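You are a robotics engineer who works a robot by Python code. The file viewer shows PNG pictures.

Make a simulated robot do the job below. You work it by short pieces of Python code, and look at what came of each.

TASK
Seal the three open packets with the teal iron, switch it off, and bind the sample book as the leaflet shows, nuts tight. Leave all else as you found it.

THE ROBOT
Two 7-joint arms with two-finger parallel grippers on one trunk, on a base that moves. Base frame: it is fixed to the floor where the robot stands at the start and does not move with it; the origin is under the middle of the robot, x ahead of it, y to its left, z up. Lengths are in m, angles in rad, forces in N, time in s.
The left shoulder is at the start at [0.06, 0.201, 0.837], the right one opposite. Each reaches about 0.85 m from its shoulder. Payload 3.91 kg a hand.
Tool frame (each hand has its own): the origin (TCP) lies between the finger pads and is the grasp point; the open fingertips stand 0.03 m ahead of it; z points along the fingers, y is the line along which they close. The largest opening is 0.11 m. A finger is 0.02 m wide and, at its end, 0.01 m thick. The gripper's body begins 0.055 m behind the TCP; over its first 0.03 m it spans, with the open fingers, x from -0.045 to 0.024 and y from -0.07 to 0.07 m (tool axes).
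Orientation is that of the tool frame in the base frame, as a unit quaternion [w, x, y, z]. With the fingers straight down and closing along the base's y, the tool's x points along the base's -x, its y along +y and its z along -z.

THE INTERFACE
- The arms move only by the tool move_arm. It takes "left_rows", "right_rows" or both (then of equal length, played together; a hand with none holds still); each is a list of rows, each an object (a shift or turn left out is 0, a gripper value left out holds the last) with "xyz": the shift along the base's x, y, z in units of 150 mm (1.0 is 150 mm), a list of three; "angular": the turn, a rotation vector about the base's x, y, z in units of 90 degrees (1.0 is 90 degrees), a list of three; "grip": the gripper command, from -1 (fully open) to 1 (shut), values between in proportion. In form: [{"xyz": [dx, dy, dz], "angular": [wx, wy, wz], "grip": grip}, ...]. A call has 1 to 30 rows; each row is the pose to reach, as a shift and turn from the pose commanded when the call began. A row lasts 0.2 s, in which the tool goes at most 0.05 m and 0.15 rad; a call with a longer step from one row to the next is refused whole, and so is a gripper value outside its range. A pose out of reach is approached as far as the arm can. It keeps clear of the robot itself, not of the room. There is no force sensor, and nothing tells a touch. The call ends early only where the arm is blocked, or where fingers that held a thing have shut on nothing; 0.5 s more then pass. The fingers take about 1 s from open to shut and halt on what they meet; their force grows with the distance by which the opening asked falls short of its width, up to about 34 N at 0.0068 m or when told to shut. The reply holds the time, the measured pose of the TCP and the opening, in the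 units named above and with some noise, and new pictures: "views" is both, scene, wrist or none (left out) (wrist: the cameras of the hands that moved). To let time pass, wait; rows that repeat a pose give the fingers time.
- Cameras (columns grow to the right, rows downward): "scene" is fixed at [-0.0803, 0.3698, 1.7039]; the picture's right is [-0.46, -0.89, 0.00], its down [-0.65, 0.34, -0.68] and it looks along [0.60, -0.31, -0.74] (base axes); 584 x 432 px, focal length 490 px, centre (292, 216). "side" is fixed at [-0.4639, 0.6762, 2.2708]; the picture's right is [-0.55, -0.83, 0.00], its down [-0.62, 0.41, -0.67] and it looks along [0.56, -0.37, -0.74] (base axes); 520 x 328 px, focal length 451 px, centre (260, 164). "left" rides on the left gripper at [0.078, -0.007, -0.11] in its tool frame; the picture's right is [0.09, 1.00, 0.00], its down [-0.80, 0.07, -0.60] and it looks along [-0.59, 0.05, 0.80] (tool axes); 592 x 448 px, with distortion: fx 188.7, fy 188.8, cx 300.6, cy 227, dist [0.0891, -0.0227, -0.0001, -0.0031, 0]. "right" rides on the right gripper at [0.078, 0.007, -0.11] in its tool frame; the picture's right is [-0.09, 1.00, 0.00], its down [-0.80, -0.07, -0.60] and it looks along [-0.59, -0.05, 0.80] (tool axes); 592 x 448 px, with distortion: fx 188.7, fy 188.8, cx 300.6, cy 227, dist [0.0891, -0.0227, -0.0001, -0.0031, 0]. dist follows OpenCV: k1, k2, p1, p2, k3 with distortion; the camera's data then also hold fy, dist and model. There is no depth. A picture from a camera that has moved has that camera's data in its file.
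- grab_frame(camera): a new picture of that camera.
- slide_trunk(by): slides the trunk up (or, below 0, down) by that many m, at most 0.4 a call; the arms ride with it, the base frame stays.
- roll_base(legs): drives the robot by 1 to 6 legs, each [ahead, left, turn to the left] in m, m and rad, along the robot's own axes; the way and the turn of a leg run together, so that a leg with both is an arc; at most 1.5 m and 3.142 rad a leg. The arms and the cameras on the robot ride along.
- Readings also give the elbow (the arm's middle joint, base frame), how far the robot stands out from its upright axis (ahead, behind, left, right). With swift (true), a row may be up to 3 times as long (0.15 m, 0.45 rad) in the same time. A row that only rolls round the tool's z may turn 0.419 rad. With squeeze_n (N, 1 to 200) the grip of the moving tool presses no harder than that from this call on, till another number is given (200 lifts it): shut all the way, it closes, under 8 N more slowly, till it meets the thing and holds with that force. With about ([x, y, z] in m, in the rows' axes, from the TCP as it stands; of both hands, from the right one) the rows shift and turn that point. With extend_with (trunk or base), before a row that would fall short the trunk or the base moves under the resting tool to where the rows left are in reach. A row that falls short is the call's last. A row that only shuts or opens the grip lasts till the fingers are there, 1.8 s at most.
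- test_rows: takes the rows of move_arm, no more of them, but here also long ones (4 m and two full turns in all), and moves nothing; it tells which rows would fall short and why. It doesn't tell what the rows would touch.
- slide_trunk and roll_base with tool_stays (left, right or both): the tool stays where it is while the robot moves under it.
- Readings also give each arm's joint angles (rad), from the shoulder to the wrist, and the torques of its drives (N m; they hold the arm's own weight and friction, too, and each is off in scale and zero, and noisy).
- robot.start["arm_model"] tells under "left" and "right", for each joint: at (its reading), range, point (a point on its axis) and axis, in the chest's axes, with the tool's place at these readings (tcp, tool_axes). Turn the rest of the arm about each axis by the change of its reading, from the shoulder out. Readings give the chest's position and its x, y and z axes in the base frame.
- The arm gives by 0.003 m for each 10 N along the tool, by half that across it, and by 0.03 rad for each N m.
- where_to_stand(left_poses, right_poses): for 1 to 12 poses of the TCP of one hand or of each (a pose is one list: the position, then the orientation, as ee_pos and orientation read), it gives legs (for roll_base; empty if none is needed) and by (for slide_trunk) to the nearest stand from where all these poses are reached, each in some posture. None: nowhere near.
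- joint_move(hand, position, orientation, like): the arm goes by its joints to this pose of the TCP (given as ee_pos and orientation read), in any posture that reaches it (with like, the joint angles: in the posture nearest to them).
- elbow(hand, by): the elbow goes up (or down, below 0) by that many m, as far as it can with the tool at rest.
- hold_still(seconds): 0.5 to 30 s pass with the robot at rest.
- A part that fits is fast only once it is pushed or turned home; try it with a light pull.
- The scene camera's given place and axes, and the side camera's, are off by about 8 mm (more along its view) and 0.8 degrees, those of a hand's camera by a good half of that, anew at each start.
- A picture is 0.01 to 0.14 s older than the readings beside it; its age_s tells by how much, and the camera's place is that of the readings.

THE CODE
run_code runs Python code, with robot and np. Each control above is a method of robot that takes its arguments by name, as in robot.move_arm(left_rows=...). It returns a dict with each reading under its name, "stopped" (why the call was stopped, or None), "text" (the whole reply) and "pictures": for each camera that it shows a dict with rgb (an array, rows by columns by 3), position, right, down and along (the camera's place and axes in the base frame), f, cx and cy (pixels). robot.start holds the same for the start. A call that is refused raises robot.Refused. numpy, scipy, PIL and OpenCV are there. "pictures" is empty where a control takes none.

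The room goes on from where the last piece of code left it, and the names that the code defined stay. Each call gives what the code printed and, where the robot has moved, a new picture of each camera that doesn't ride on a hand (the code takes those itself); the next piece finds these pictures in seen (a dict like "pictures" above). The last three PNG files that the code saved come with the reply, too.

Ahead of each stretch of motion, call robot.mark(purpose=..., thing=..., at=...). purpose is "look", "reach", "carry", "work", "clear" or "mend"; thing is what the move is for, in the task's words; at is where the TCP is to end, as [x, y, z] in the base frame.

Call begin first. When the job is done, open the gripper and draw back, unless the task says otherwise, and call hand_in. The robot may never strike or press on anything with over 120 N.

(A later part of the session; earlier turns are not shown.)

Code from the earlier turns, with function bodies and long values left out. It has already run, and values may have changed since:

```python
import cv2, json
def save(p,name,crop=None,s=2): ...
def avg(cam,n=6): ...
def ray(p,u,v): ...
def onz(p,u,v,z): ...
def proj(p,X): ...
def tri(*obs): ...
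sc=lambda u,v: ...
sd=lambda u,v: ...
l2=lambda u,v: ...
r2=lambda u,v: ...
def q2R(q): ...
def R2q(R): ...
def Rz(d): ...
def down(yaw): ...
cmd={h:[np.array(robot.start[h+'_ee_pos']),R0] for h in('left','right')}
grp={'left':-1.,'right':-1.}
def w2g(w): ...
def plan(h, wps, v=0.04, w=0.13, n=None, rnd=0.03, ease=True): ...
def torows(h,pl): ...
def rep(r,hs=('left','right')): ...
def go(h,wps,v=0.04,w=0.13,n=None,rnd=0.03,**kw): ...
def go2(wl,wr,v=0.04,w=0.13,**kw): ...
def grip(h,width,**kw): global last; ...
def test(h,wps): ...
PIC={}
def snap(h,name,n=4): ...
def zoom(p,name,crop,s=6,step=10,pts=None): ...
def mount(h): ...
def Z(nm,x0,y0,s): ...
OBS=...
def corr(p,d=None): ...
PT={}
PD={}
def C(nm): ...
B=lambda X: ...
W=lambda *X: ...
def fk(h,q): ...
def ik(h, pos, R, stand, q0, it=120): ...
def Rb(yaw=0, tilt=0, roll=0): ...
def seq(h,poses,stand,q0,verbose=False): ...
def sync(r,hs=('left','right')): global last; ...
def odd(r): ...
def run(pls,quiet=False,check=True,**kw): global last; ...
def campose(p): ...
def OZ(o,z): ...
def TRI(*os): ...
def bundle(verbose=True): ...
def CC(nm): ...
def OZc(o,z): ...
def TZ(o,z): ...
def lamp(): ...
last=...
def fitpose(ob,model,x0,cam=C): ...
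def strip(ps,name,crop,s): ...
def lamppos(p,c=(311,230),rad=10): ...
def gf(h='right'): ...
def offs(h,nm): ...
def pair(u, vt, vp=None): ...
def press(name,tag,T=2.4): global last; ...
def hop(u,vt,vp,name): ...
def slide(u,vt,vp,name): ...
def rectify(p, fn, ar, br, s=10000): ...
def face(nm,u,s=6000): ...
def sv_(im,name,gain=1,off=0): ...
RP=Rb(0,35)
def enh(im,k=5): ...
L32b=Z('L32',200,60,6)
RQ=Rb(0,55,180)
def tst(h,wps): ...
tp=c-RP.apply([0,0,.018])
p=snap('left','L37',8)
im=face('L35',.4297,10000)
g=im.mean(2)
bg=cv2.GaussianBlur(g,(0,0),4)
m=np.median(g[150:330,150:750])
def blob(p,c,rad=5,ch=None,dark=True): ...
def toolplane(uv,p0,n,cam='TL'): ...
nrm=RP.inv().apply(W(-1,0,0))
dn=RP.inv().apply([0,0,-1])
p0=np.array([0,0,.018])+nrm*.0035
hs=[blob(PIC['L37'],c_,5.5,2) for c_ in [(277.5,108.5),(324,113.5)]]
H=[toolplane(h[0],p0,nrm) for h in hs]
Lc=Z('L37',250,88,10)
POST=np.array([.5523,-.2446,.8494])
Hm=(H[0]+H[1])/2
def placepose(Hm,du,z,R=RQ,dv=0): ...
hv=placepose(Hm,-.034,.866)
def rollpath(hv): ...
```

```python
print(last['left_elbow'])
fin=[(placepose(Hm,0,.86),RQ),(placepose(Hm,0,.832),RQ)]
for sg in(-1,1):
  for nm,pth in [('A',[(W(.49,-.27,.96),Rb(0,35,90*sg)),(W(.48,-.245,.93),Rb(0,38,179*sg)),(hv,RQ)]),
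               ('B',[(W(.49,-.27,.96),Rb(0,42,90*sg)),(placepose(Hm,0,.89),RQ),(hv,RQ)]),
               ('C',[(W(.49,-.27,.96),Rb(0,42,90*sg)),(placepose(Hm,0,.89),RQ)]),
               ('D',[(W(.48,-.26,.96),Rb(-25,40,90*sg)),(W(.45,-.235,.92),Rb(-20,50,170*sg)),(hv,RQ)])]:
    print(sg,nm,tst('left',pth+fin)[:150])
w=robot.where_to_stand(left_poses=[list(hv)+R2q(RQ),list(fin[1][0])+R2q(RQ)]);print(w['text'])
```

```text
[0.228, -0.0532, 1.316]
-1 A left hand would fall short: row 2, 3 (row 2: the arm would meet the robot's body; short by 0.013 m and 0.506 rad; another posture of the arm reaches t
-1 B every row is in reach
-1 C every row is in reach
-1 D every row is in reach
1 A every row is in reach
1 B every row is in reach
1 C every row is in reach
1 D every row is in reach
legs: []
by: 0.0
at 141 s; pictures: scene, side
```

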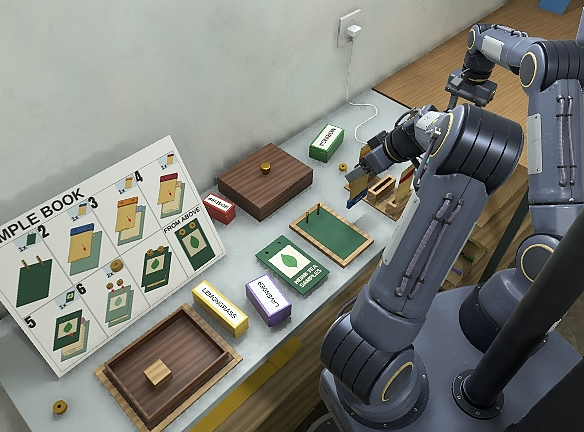

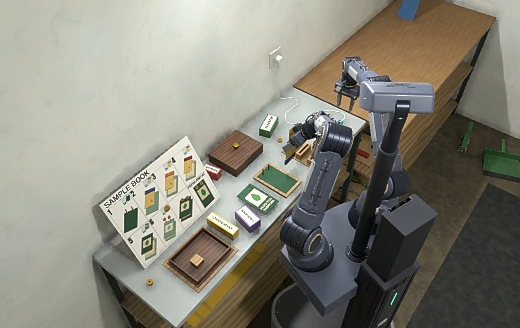

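```python
def rollpath(hv): return [(W(.485,-.27,.965),Rb(0,42,90)),(hv+W(.014,0,.028),RQ),(hv,RQ)]
pl=plan('left',rollpath(hv),w=.14,rnd=.012)
cor=[Hm+dn*.012+[0,s*.035,0]-nrm*k for s in(-1,1) for k in(0,.008)]
print(len(pl),[np.round(min((p_+R.apply(c_))[2] for c_ in cor),3) for p_,R,g_ in pl]);print([np.round(max(B(p_+R.apply(c_))[0] for c_ in cor),3) for p_,R,g_ in pl])
r=run({'left':pl})
p=snap('left','L38',8);offs('left','L38');save(p,'a.png',s=2);zoom(p,'b.png',(250,60,350,140),12);zoom(snap('scene','S38',8),'c.png',(280,175,360,250),14)
```

```text
25 [np.float64(0.854), np.float64(0.851), np.float64(0.849), np.float64(0.847), np.float64(0.846), np.float64(0.846), np.float64(0.847), np.float64(0.848), np.float64(0.851), np.float64(0.854), np.float64(0.856), np.float64(0.859), np.float64(0.862), np.float64(0.864), np.float64(0.867), np.float64(0.87), np.float64(0.873), np.float64(0.876), np.float64(0.878), np.float64(0.881), np.float64(0.883), np.float64(0.885), np.float64(0.882), np.float64(0.875), np.float64(0.858)]
[np.float64(0.498), np.float64(0.504), np.float64(0.511), np.float64(0.518), np.float64(0.526), np.float64(0.534), np.float64(0.542), np.float64(0.551), np.float64(0.559), np.float64(0.567), np.float64(0.574), np.float64(0.579), np.float64(0.582), np.float64(0.583), np.float64(0.582), np.float64(0.581), np.float64(0.579), np.float64(0.577), np.float64(0.573), np.float64(0.569), np.float64(0.563), np.float64(0.557), np.float64(0.548), np.float64(0.539), np.float64(0.53)]
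left t 147.0 pos [0.4654, -0.1012, 0.875] err mm [-1.1 -0.2  2.2] rot err [ 0.002  0.002 -0.001] w 0.069 
   q [-1.351, 1.018, -0.374, 2.176, -1.47, 0.789, -0.387] tq [-0.94, -8.83, -1.74, -1.94, -0.4, 1.18, -0.05]
left ee-cmd [-1.1379  0.1379  2.1756] cam-cmd [-1.4382  0.8756  2.7106] [0.0025 0.0013 0.0011]
at 147 s; pictures: scene, side, a.png, b.png, c.png
```

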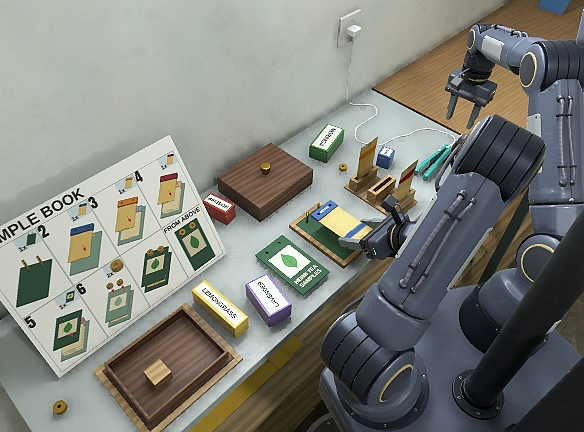

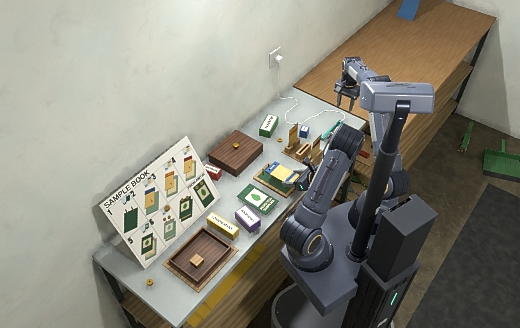

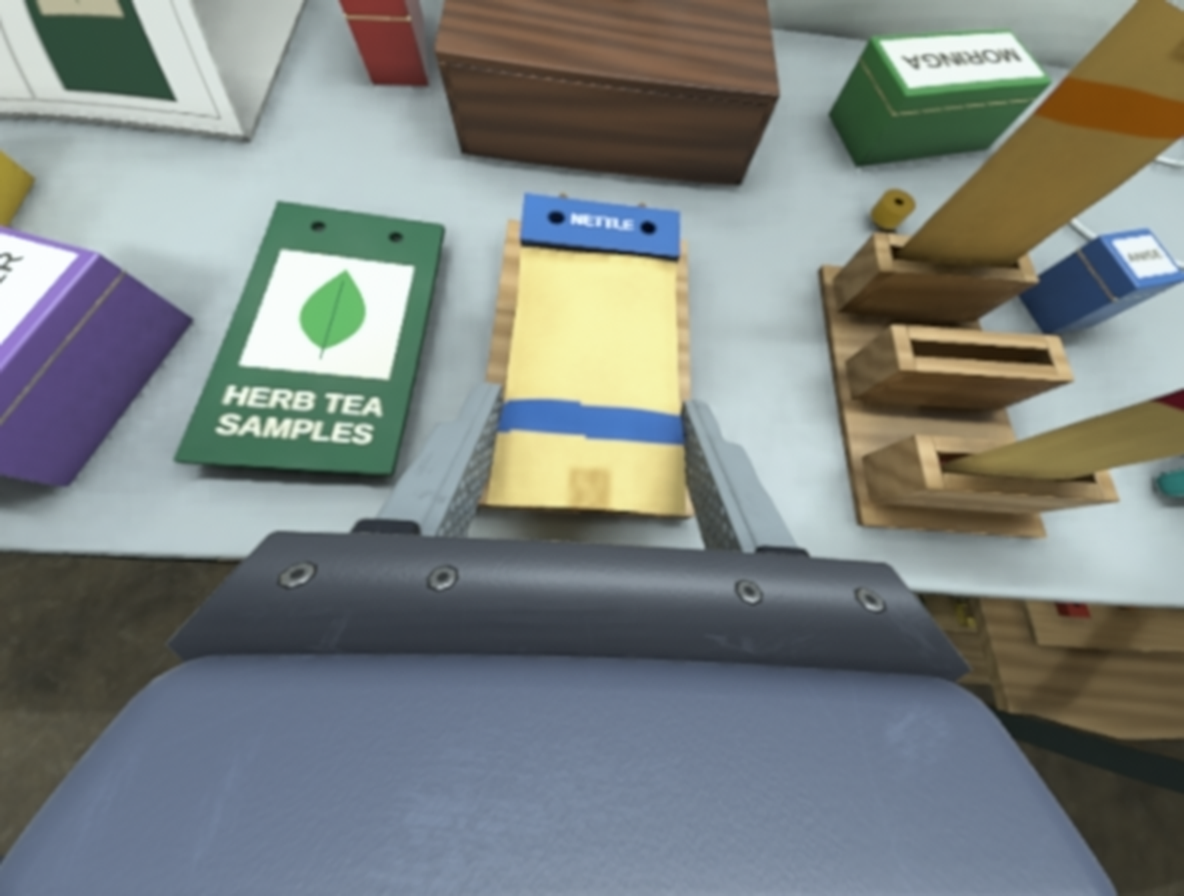

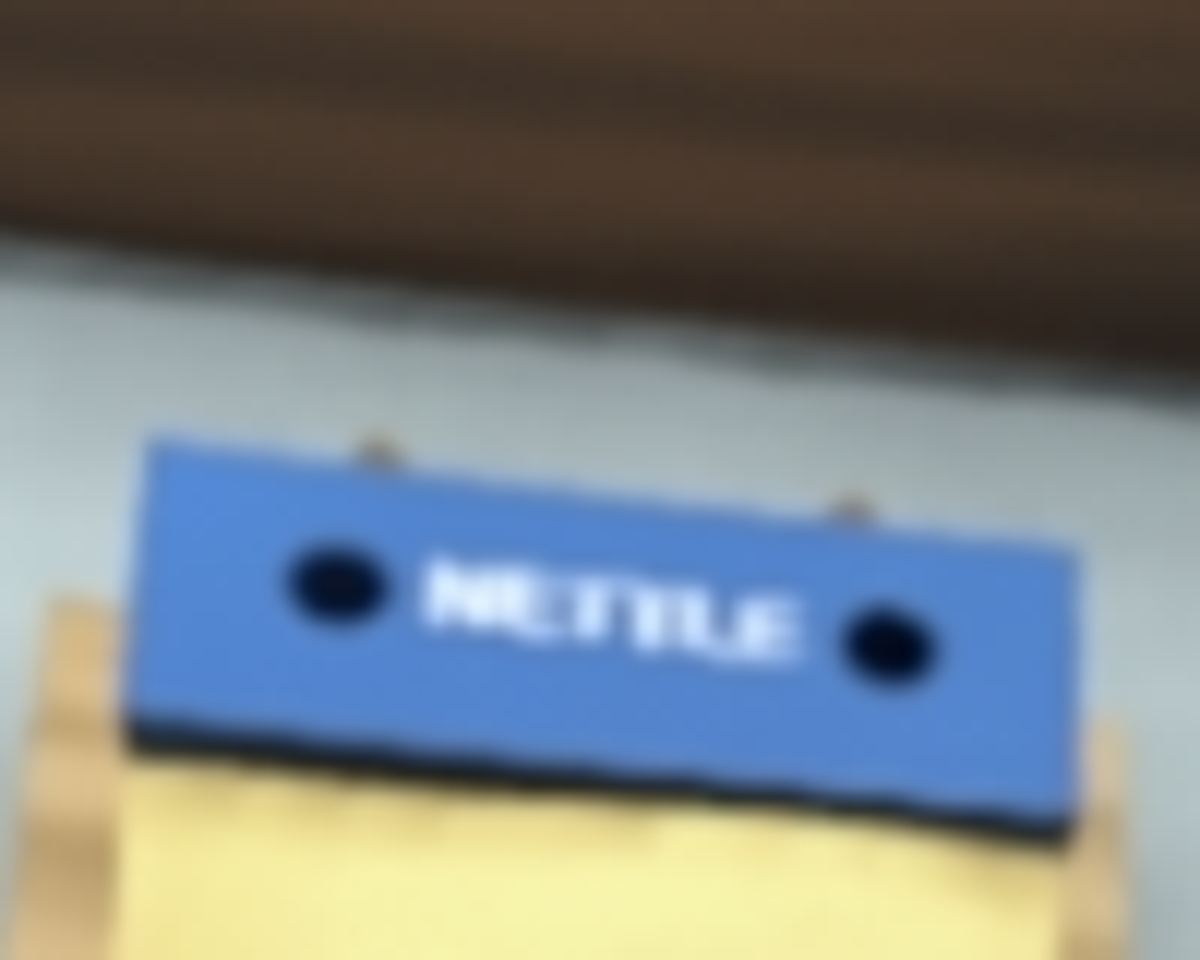

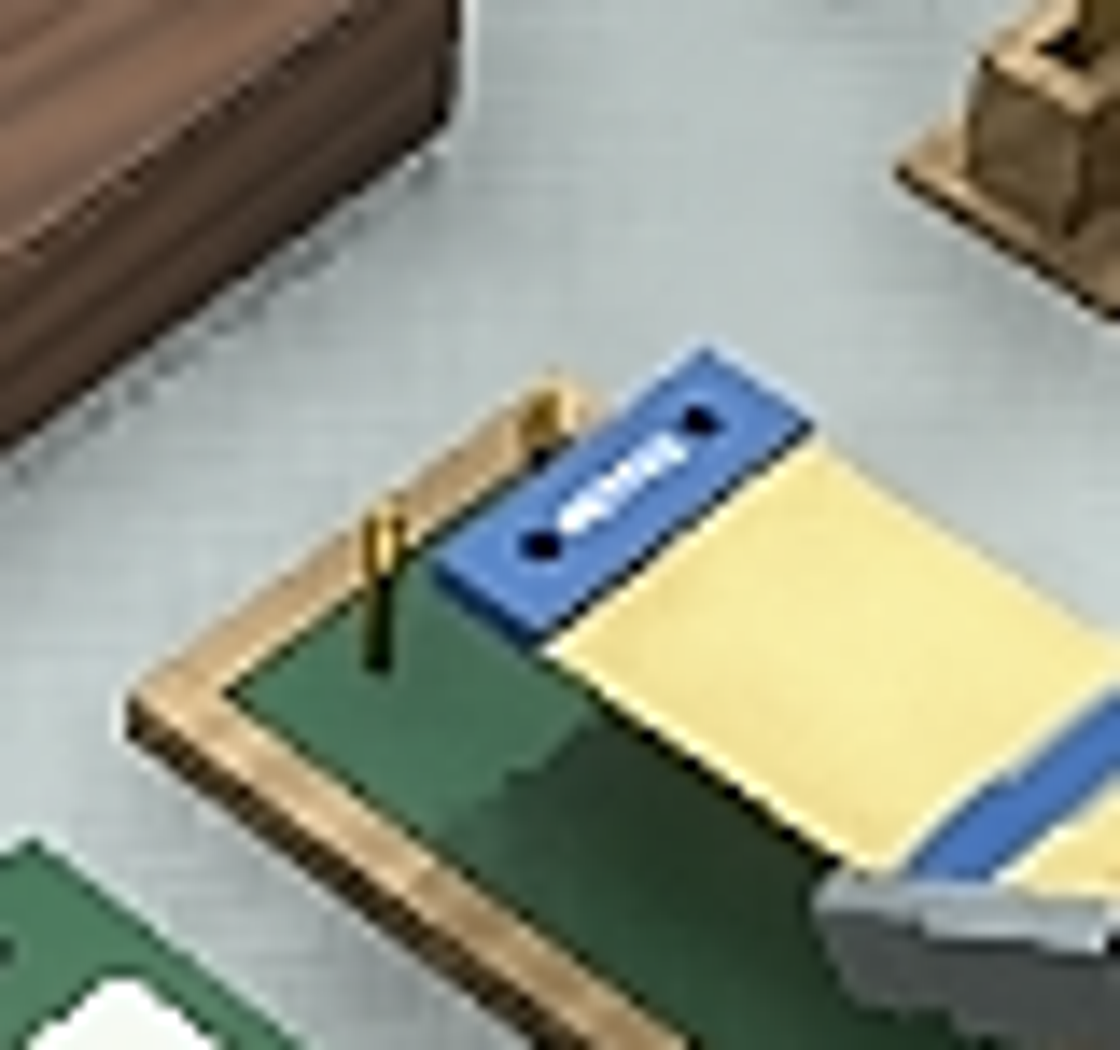

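```python
zoom(PIC['L38'],'a.png',(80,90,270,265),7);zoom(PIC['L38'],'b.png',(400,85,570,275),7)
print([blob(PIC['L38'],c_,5.5,2) for c_ in [(277.5,108.5),(324,113.5)]],[blob(PIC['S38'],c_,2.6,2) for c_ in [(318.2,213.5),(329.5,204.5)]])
```

```text
[(array([277.7326, 108.3524]), np.float64(6.647453122454821)), (array([323.6058, 113.4643]), np.float64(6.2916579673645945))] [(array([318.1907, 213.4932]), np.float64(2.5329604558568133)), (array([329.46  , 204.5876]), np.float64(2.2810617889463654))]
at 147 s; pictures: a.png, b.png
```

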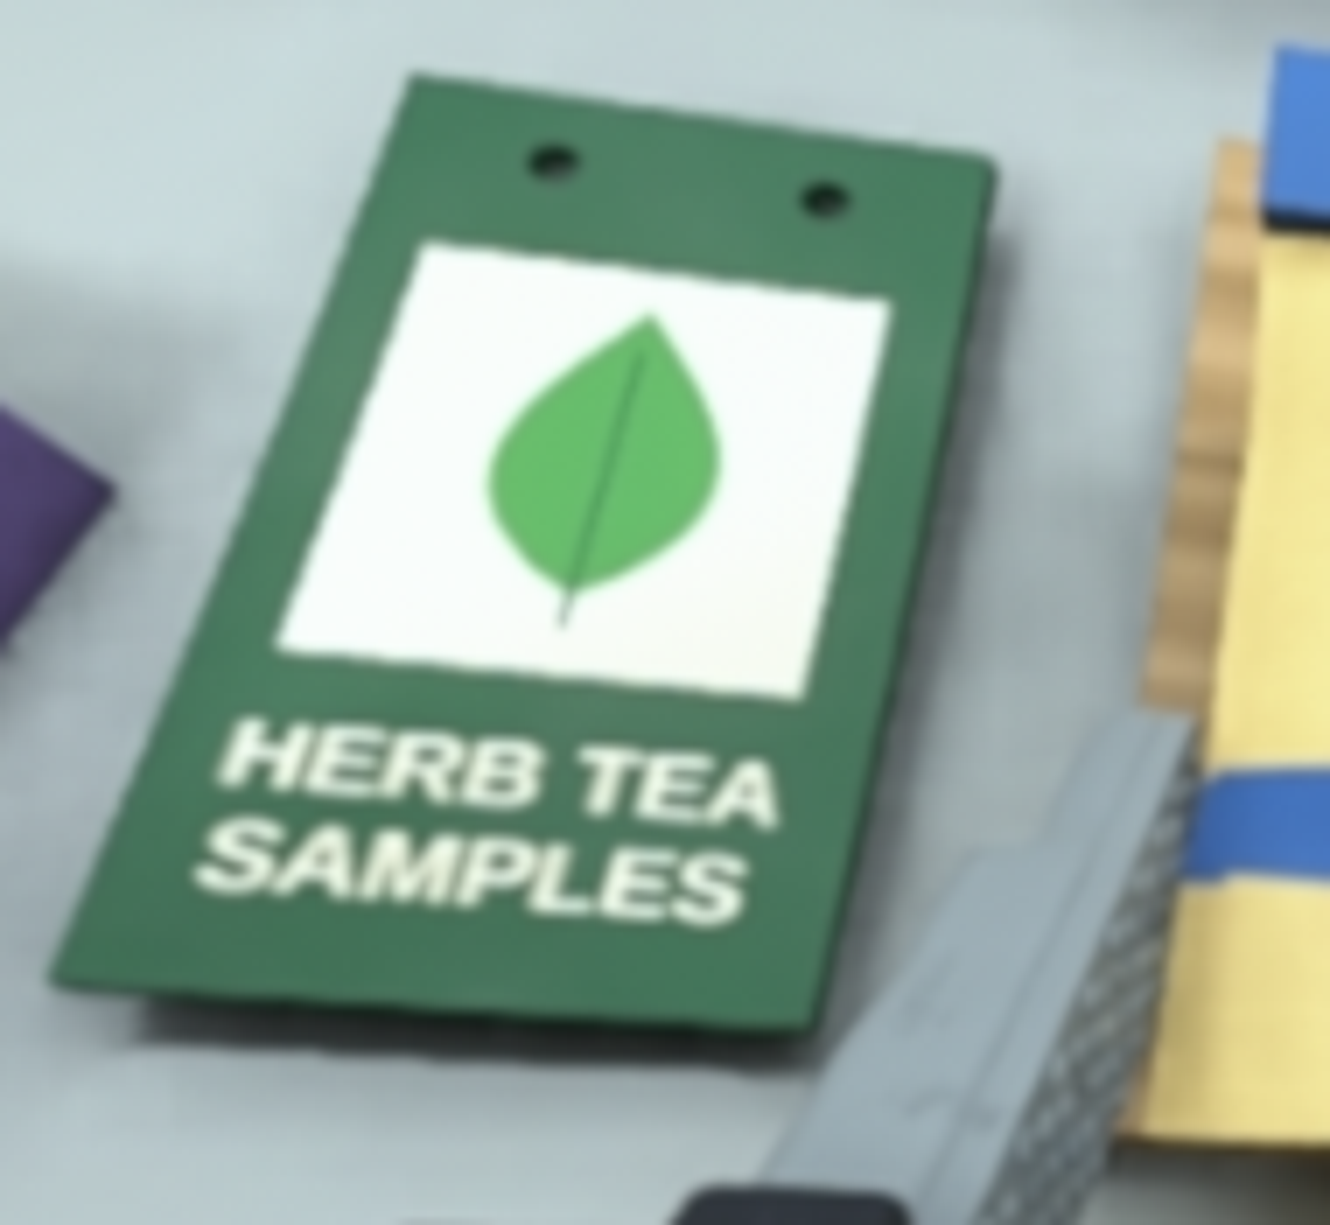

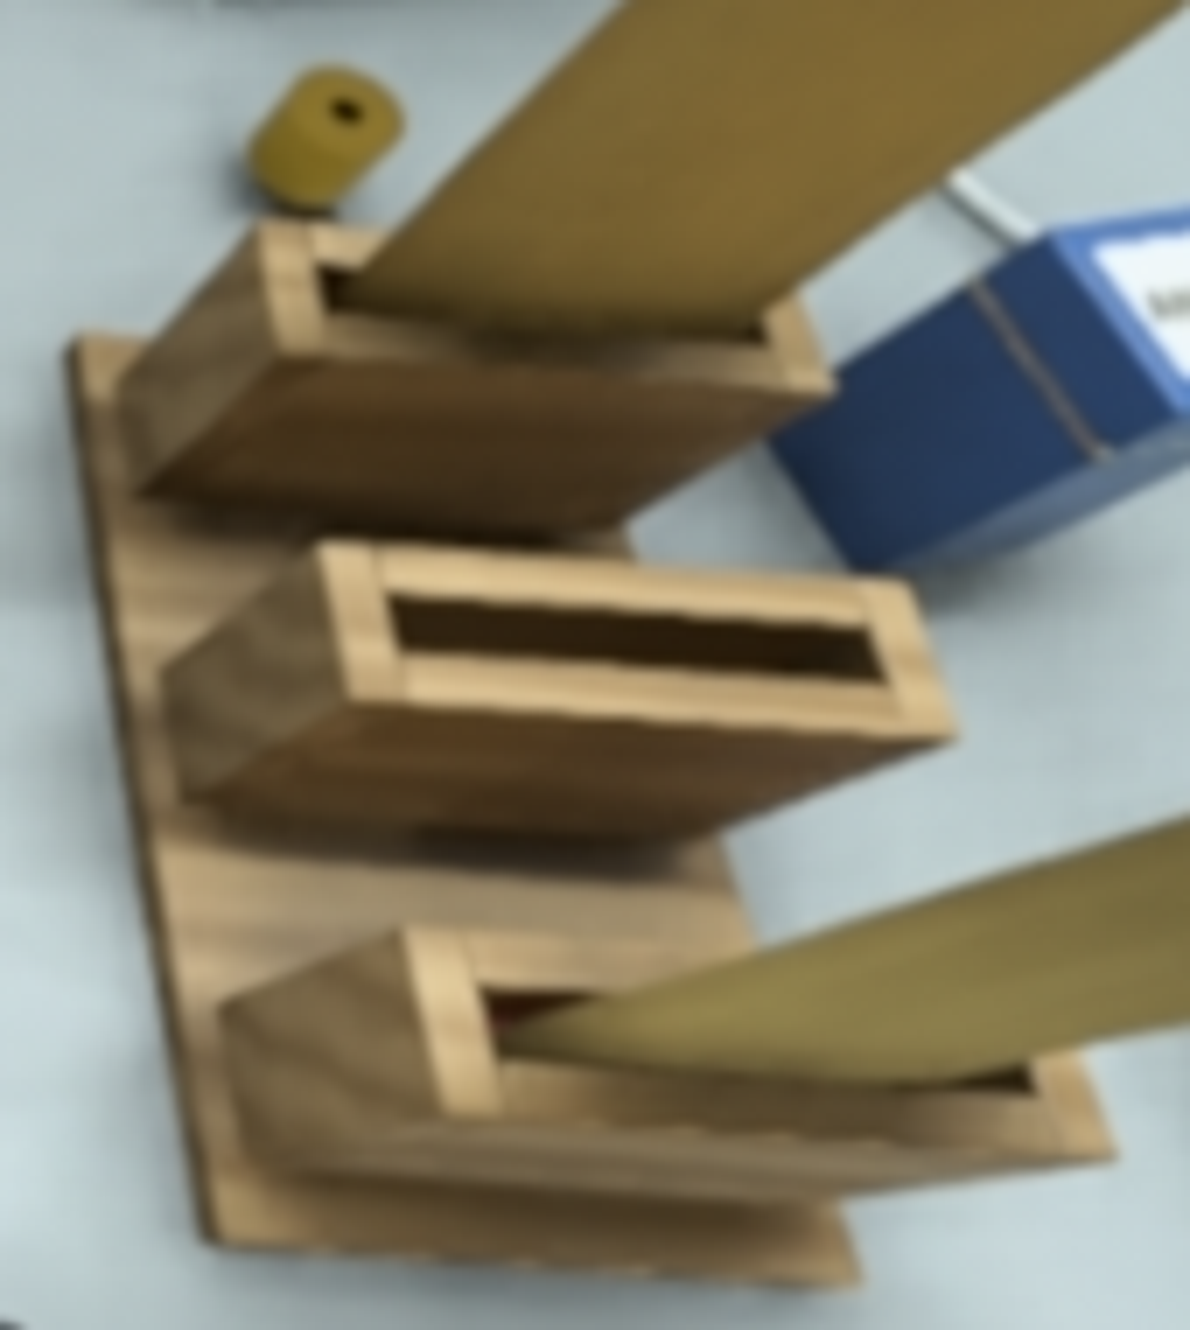

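```python
A_=Z('L38',80,90,7);B_=Z('L38',400,85,7);C_=Z('L38',250,60,12);S_=Z('S38',280,175,14)
for n,o in [('covFL',A_(411,71)),('covFR',A_(995,155)),('covNL',A_(46,978)),('covNR',A_(811,1030)),('covhL',A_(553,164)),('covhR',A_(825,202)),('jigFL',A_(1219,136)),('nut2',B_(346,110)),('rackFL',B_(78,335)),('rackNL',B_(220,1242)),('rackNR',B_(864,1283)),('hOFL',B_(258,220)),('hONL',B_(280,352)),('hONR',B_(837,392)),('hBFL',B_(319,540)),('hBNL',B_(351,697)),('hBNR',B_(960,739)),('hRFL',B_(404,925)),('hRNL',B_(446,1112)),('hRNR',B_(1120,1159)),('postLt',C_(381,455)),('postRt',C_(852,514)),('postLt',S_(383,517)),('postRt',S_(543,400))]: OBS[n].append(o)
OBS['bhL']=[('L38',277.7,108.38),('S38',318.19,213.49)];OBS['bhR']=[('L38',323.62,113.46),('S38',329.46,204.59)]
OBS['bcL']=[C_(147,434),S_(430,562)];OBS['bcR']=[C_(1081,549),S_(706,342)];OBS['bcL2']=[C_(126,713),S_(530,638)];OBS['bcR2']=[C_(1075,822),S_(815,420)]
bundle(['postRt','postLt','postRb','postLb','bhL','bhR','bcL','bcR','bcL2','bcR2','covhL','covhR','nut2'])
print(PD['L38'])
Hw=(PT['bhL']+PT['bhR'])/2
q=C('L38');M=np.stack([q['right'],q['down'],q['along']],1);t_=C('TL');Mt=np.stack([t_['right'],t_['down'],t_['along']],1)
def w2t(X,nm):
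    q=C(nm);t_=C('TL' if q['cam']=='left' else 'TR');M=np.stack([q['right'],q['down'],q['along']],1);Mt=np.stack([t_['right'],t_['down'],t_['along']],1);return t_['position']+Mt@M.T@(X-q['position'])
def t2w(X,nm):
    q=C(nm);t_=C('TL' if q['cam']=='left' else 'TR');M=np.stack([q['right'],q['down'],q['along']],1);Mt=np.stack([t_['right'],t_['down'],t_['along']],1);return q['position']+M@Mt.T@(X-t_['position'])
print('holes by plane',B(t2w(H[0],'L38')),B(t2w(H[1],'L38')),'tcp',B(t2w(np.zeros(3),'L38')),B(cmd['left'][0]))
```

```text
scene [ 0.0007  0.0059 -0.0142 -0.0063  0.0077 -0.0265]
side [ 0.0004  0.0015 -0.0005  0.0063 -0.0002 -0.0052]
left [ 0.0015 -0.0034  0.0074 -0.0012  0.0155 -0.0023]
right [ 0.0018 -0.0017  0.0133 -0.0064  0.0017  0.003 ]
tip [0.0093 0.0276]
covhR [ 0.5524 -0.1295  0.8126]
covhL [ 0.5527 -0.089   0.8119]
nut2 [ 0.6226 -0.4427  0.814 ]
postLt [ 0.5531 -0.2245  0.8493]
postRt [ 0.5527 -0.2645  0.8495]
postLb [ 0.5522 -0.2247  0.8121]
postRb [ 0.5523 -0.2644  0.812 ]
bhL [ 0.5178 -0.2245  0.8682]
bhR [ 0.5182 -0.2645  0.8684]
bcL [ 0.5297 -0.2097  0.8677]
bcR [ 0.5295 -0.2789  0.8682]
bcL2 [ 0.5072 -0.2102  0.8654]
bcR2 [ 0.504  -0.2781  0.8686]
rms 0.29492387298180905 [(('L0', 'rackFL'), array([ 1.2, -0.1])), (('R0', 'rackNR'), array([-0.1,  1.1])), (('S1', 'hBNL'), array([1.1, 0.6]))]
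tool [-0.5 -0.   0.2 -0.8 -0.2  0.3  0.2  0.1  0.1  0.2 -0.1  0.4  0.1 -0.2
 -0.2 -0.4  0.3 -0.1  0.4  0.4 -0.5  0.1]
[ 0.0009 -0.0006  0.0006  0.0002  0.0003  0.0001]
holes by plane [ 0.5173 -0.2244  0.8683] [ 0.5179 -0.2646  0.8682] tcp [ 0.4089 -0.2452  0.8752] [ 0.4095 -0.2452  0.8728]
at 147 s; pictures: none, as the robot has not moved
```

```python
def holes(p,cs,ch=2): return np.array([blob(p,c_,5.5,ch)[0] for c_ in cs])
h0=cmd['left'][0].copy();dd=W(.035,0,0)
pl=plan('left',[(h0+dd+[0,0,-.007],RQ)],v=.014)+[(h0+dd+[0,0,z],RQ,grp['left']) for z in(-.009,-.012,-.016)]
r=run({'left':pl})
p=snap('left','L39');offs('left','L39');strip([PIC['L38'],p],'a.png',(250,70,350,150),7.5);zoom(snap('scene','S39',6),'c.png',(280,175,360,250),12)
```

```text
left t 148.6 pos [0.4993, -0.0907, 0.8575] err mm [-0.4 -1.   0.7] rot err [ 0.002  0.002 -0.001] w 0.069 
   q [-1.267, 1.086, -0.424, 2.136, -1.604, 0.733, -0.318] tq [-1.64, -8.72, -2.21, -1.84, -0.51, 1.21, -0.03]
left ee-cmd [-0.6611 -0.7852  0.6756] cam-cmd [-1.3867  0.2263  1.0377] [ 0.0013  0.0009 -0.0001]
at 149 s; pictures: scene, side, a.png, c.png
```

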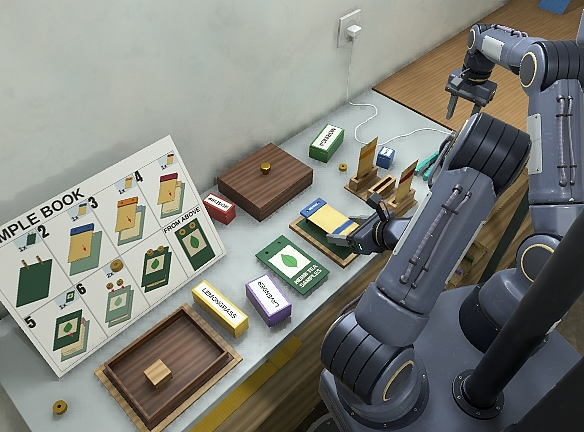

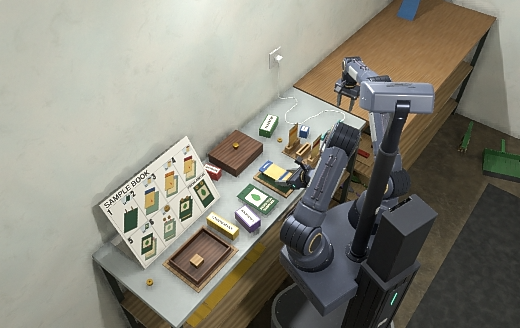

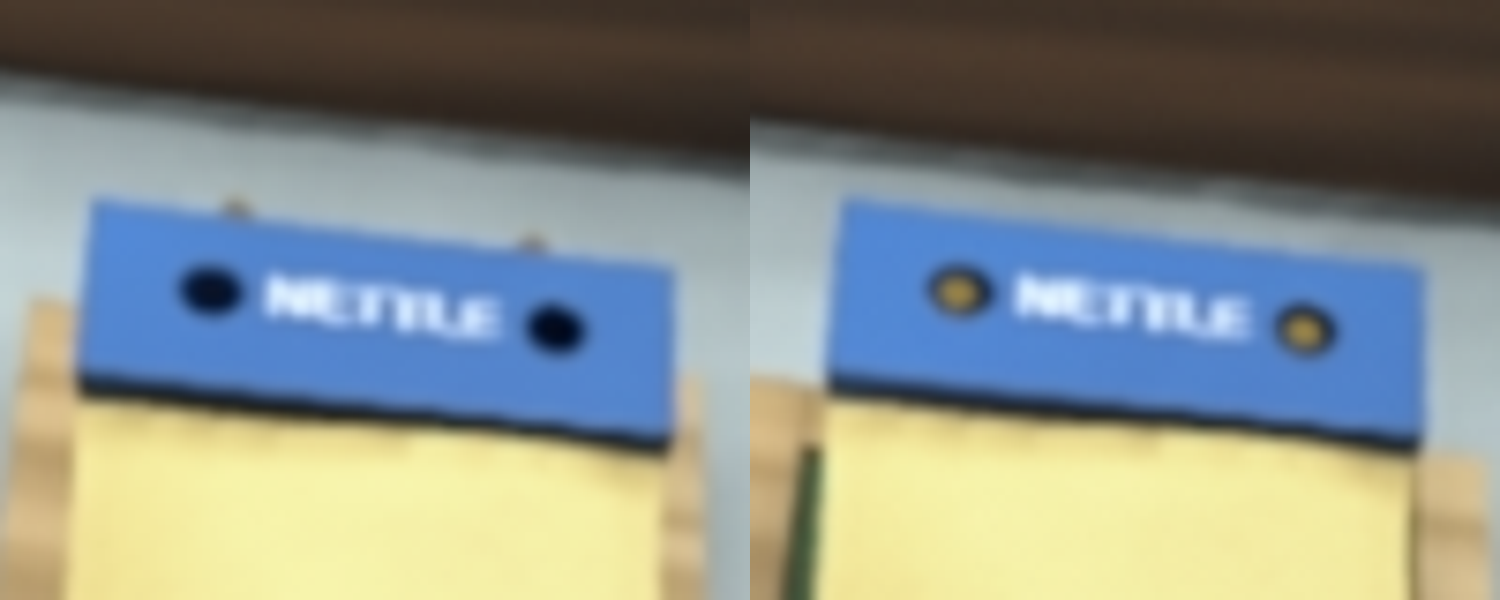

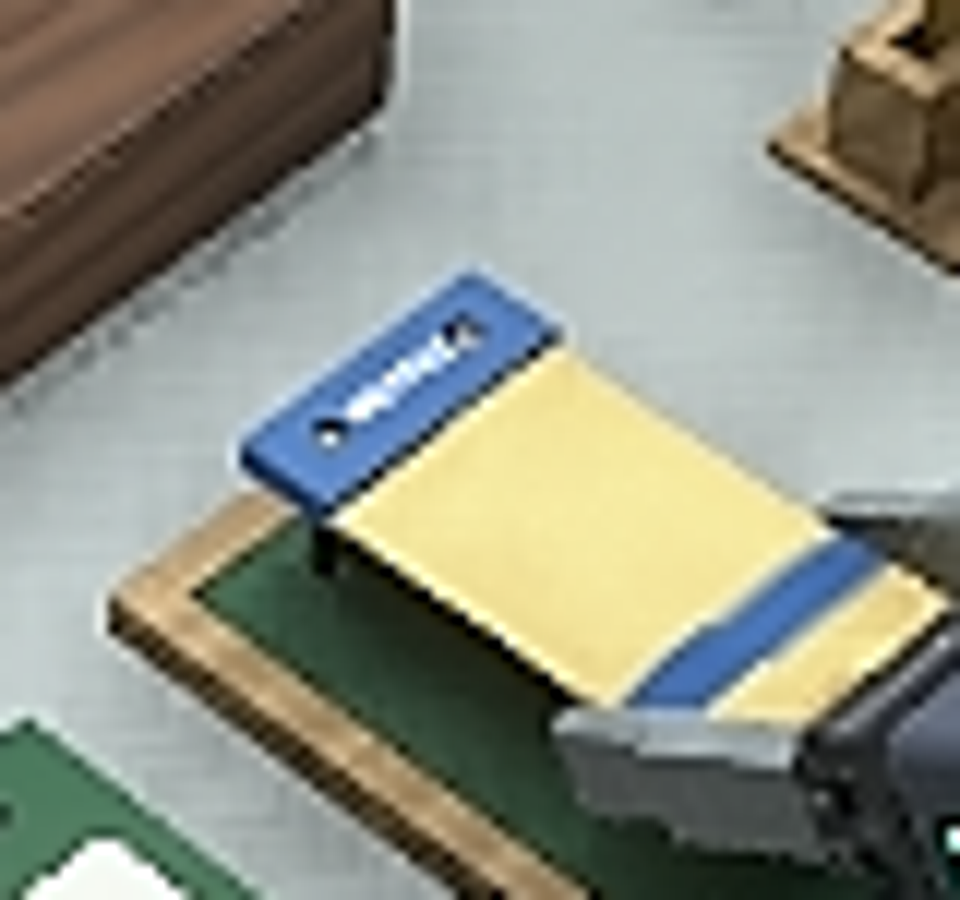

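```python
HB=[toolplane(c_,p0,nrm) for c_ in [(277.7,108.38),(323.62,113.46)]];Hm=(HB[0]+HB[1])/2;print(HB,np.linalg.norm(HB[0]-HB[1]))
PC=B(cmd['left'][0]+RQ.apply(Hm));print('holes on posts, in commanded terms',PC)
Rq2=Rb(0,51,180);e=W(PC[0],PC[1],.8285)-Rq2.apply(Hm)
print('lowest fingertip',(e+Rq2.apply([-.01,0,.03]))[2])
robot.mark(purpose='carry',thing="blue packet",at=e.tolist())
r=go('left',[(e,Rq2)],v=.009)
pa=gf('left');grip('left',.086);gf('left')
p=snap('left','L40');strip([pa,p],'a.png',(220,60,380,270),4.5);zoom(snap('scene','S40',6),'c.png',(280,185,380,275),10)
```

```text
[array([ 0.0568, -0.0206,  0.093 ]), array([0.0571, 0.0194, 0.0935])] 0.03999607271995215
holes on posts, in commanded terms [ 0.5536 -0.2446  0.85  ]
lowest fingertip 0.8162655541432142
left t 150.4 pos [0.4993, -0.0892, 0.8433] err mm [-1.1  0.3  0.4] rot err [ 0.005 -0.002  0.001] w 0.069 
   q [-1.225, 1.087, -0.412, 2.126, -1.609, 0.682, -0.333] tq [-1.82, -9.43, -1.71, -1.48, -0.52, 1.1, 0.0]
left t 151.2 width 0.086 None
at 151 s; pictures: scene, side, a.png, c.png
```

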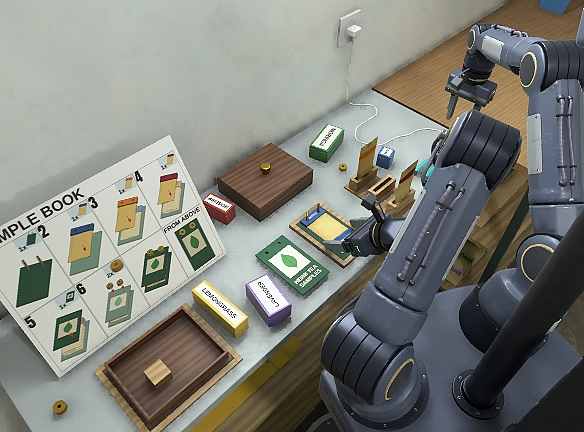

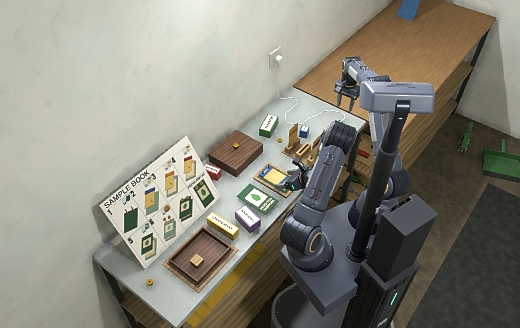

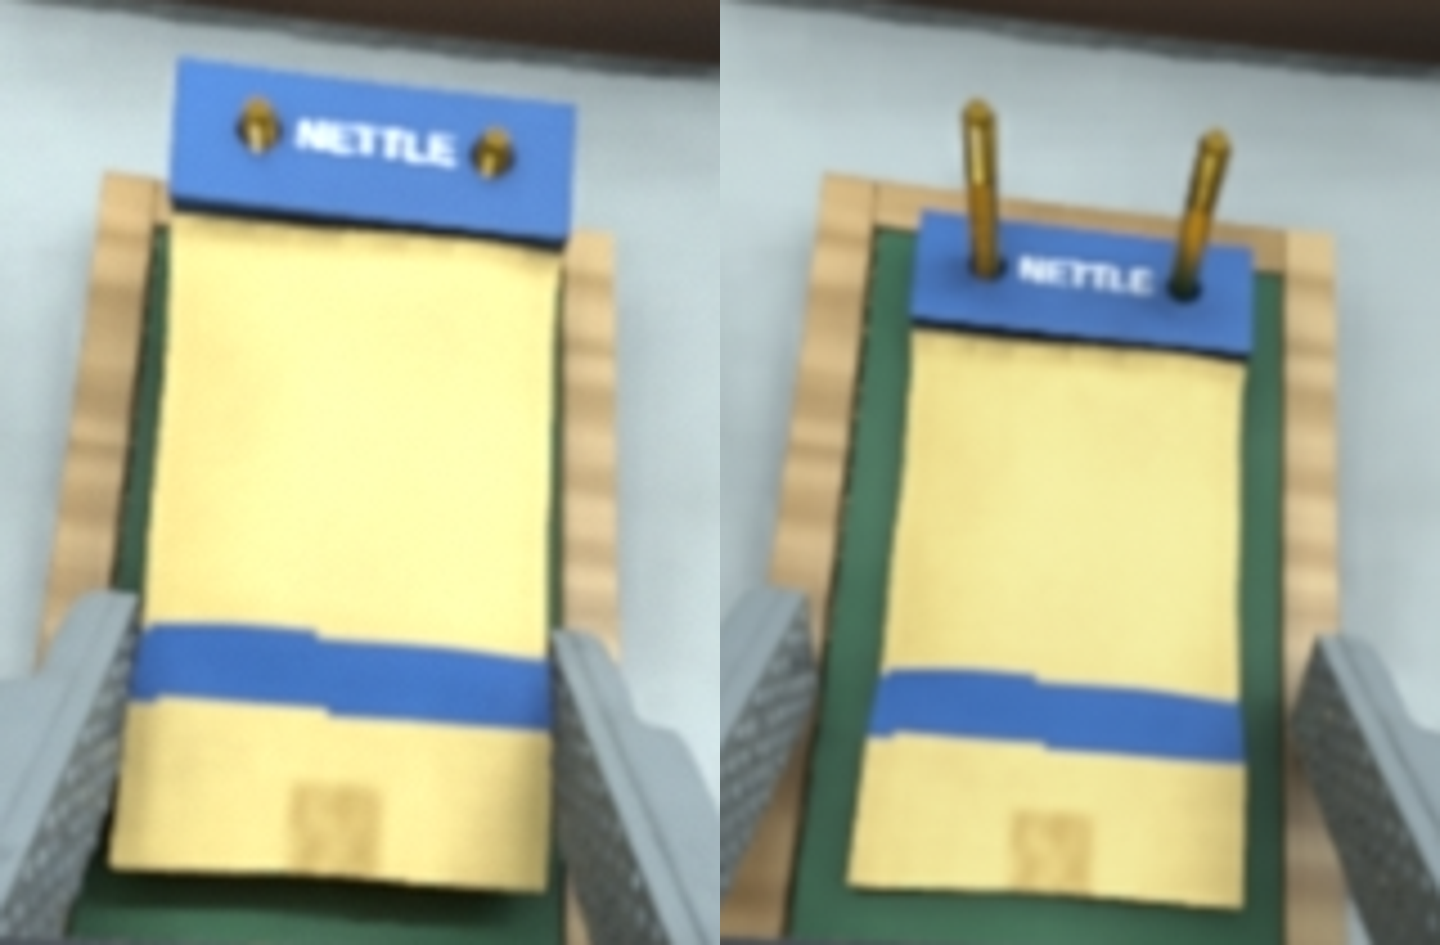

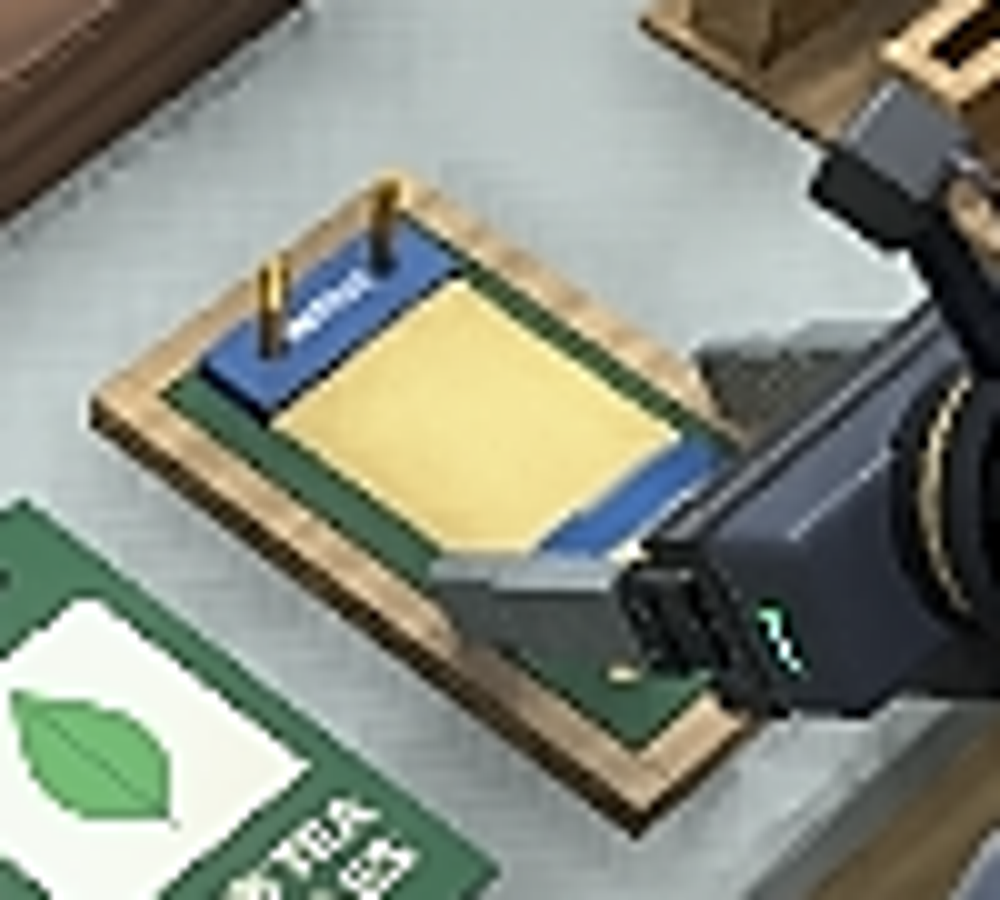

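```python
L37=Z('L37',0,0,2.5);print(OZc(L37(376,520),.943),OZc(L37(559,531),.943),OZc(L32b(360,857),.943),OZc(L32b(763,889),.943))
def fetch(u,v,zc,name):
    global tp
    tp=W(u,v,zc)-RP.apply([0,0,.018]);ub=B(tp)[0]
    robot.mark(purpose='reach',thing=name,at=tp.tolist())
    wps=[(W(.44,-.245,.895),RQ),(W(.485,-.27,.97),Rb(0,42,90)),(W((ub+.485)/2,-.345,.997),Rb(0,37,25)),(W(ub,v,.992),RP),(tp,RP)]
    return run({'left':plan('left',wps,v=.04,w=.145,rnd=.012)})
r=fetch(.5515,-.4385,.916,'orange packet')
pa=snap('left','L41');offs('left','L41');zoom(pa,'a.png',(160,0,440,290),3)
```

```text
[ 0.5519 -0.4703  0.943 ] [ 0.548  -0.4009  0.943 ] [ 0.548  -0.4723  0.943 ] [ 0.5476 -0.4048  0.943 ]
left t 156.9 pos [0.654, -0.2426, 0.9319] err mm [ 0.8 -0.8  1.2] rot err [ 0.007 -0.001 -0.002] w 0.086 
   q [-1.058, 1.216, -0.541, 1.119, -0.374, 0.88, 1.314] tq [-3.65, -13.11, -2.36, -7.21, -0.76, -0.21, 0.02]
left ee-cmd [ 0.5192 -0.9741  1.1553] cam-cmd [ 1.6939 -0.6315  0.8869] [ 0.0039 -0.0006 -0.0028]
at 157 s; pictures: scene, side, a.png
```

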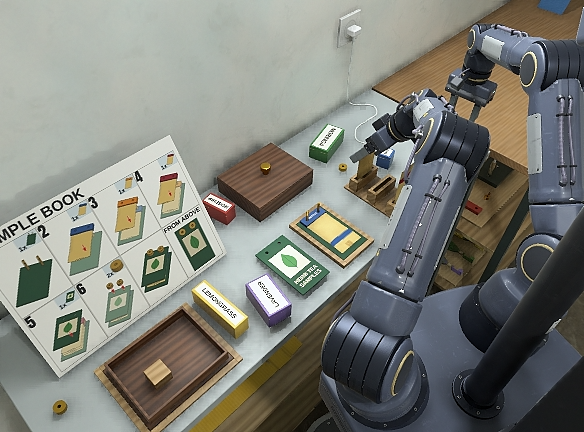

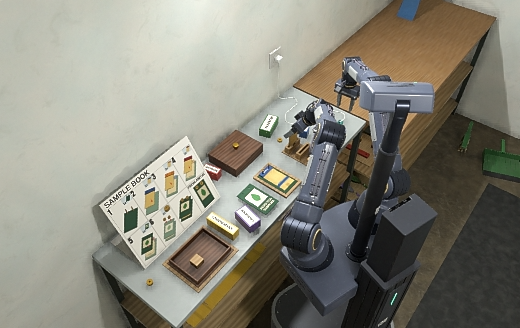

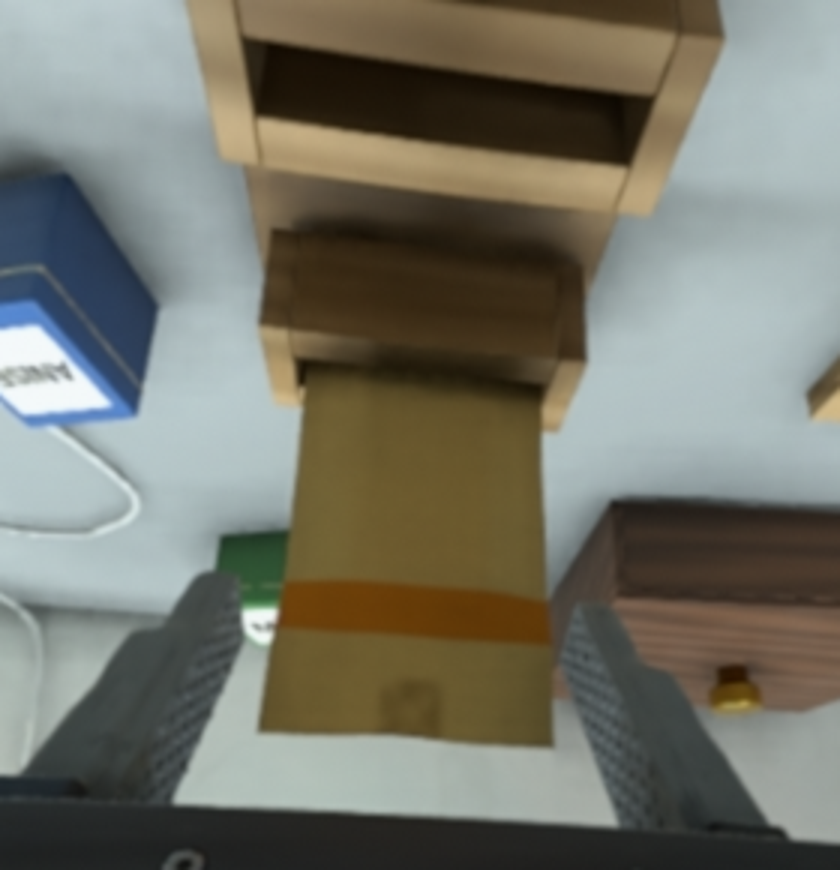

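```python
def carry(name,dl,tag):
    r=grip('left',.066);assert r['left_gripper_width']>.0675
    He=Hm+dn*dl;hv=W(PC[0]-.036,PC[1],.866)-RQ.apply(He);ub=B(tp)[0]
    robot.mark(purpose='carry',thing=name,at=(hv+W(.036,0,-.024)).tolist())
    wps=[(tp+[0,0,.05],RP),(W((ub+2*.485)/3,-.33,.982),RP)]+rollpath(hv)
    pl=plan('left',wps,v=.03,w=.145,rnd=.008);r=run({'left':pl})
    p=snap('left','L'+tag,8);offs('left','L'+tag);snap('scene','S'+tag,8)
    zoom(p,'a.png',(220,60,380,270),5);zoom(PIC['S'+tag],'c.png',(280,175,360,250),12)
carry('orange packet',.004,'42')
```

```text
left t 157.6 width 0.0686 None
left t 164.1 pos [0.4625, -0.102, 0.874] err mm [0.7 0.6 1.2] rot err [0.005 0.004 0.003] w 0.0686 
   q [-1.353, 1.023, -0.363, 2.175, -1.456, 0.798, -0.389] tq [-0.62, -8.15, -1.68, -1.57, -0.58, 1.15, 0.0]
left ee-cmd [0.8587 0.3099 1.1756] cam-cmd [0.222  1.3883 1.8954] [0.0064 0.0034 0.0039]
at 164 s; pictures: scene, side, a.png, c.png
```

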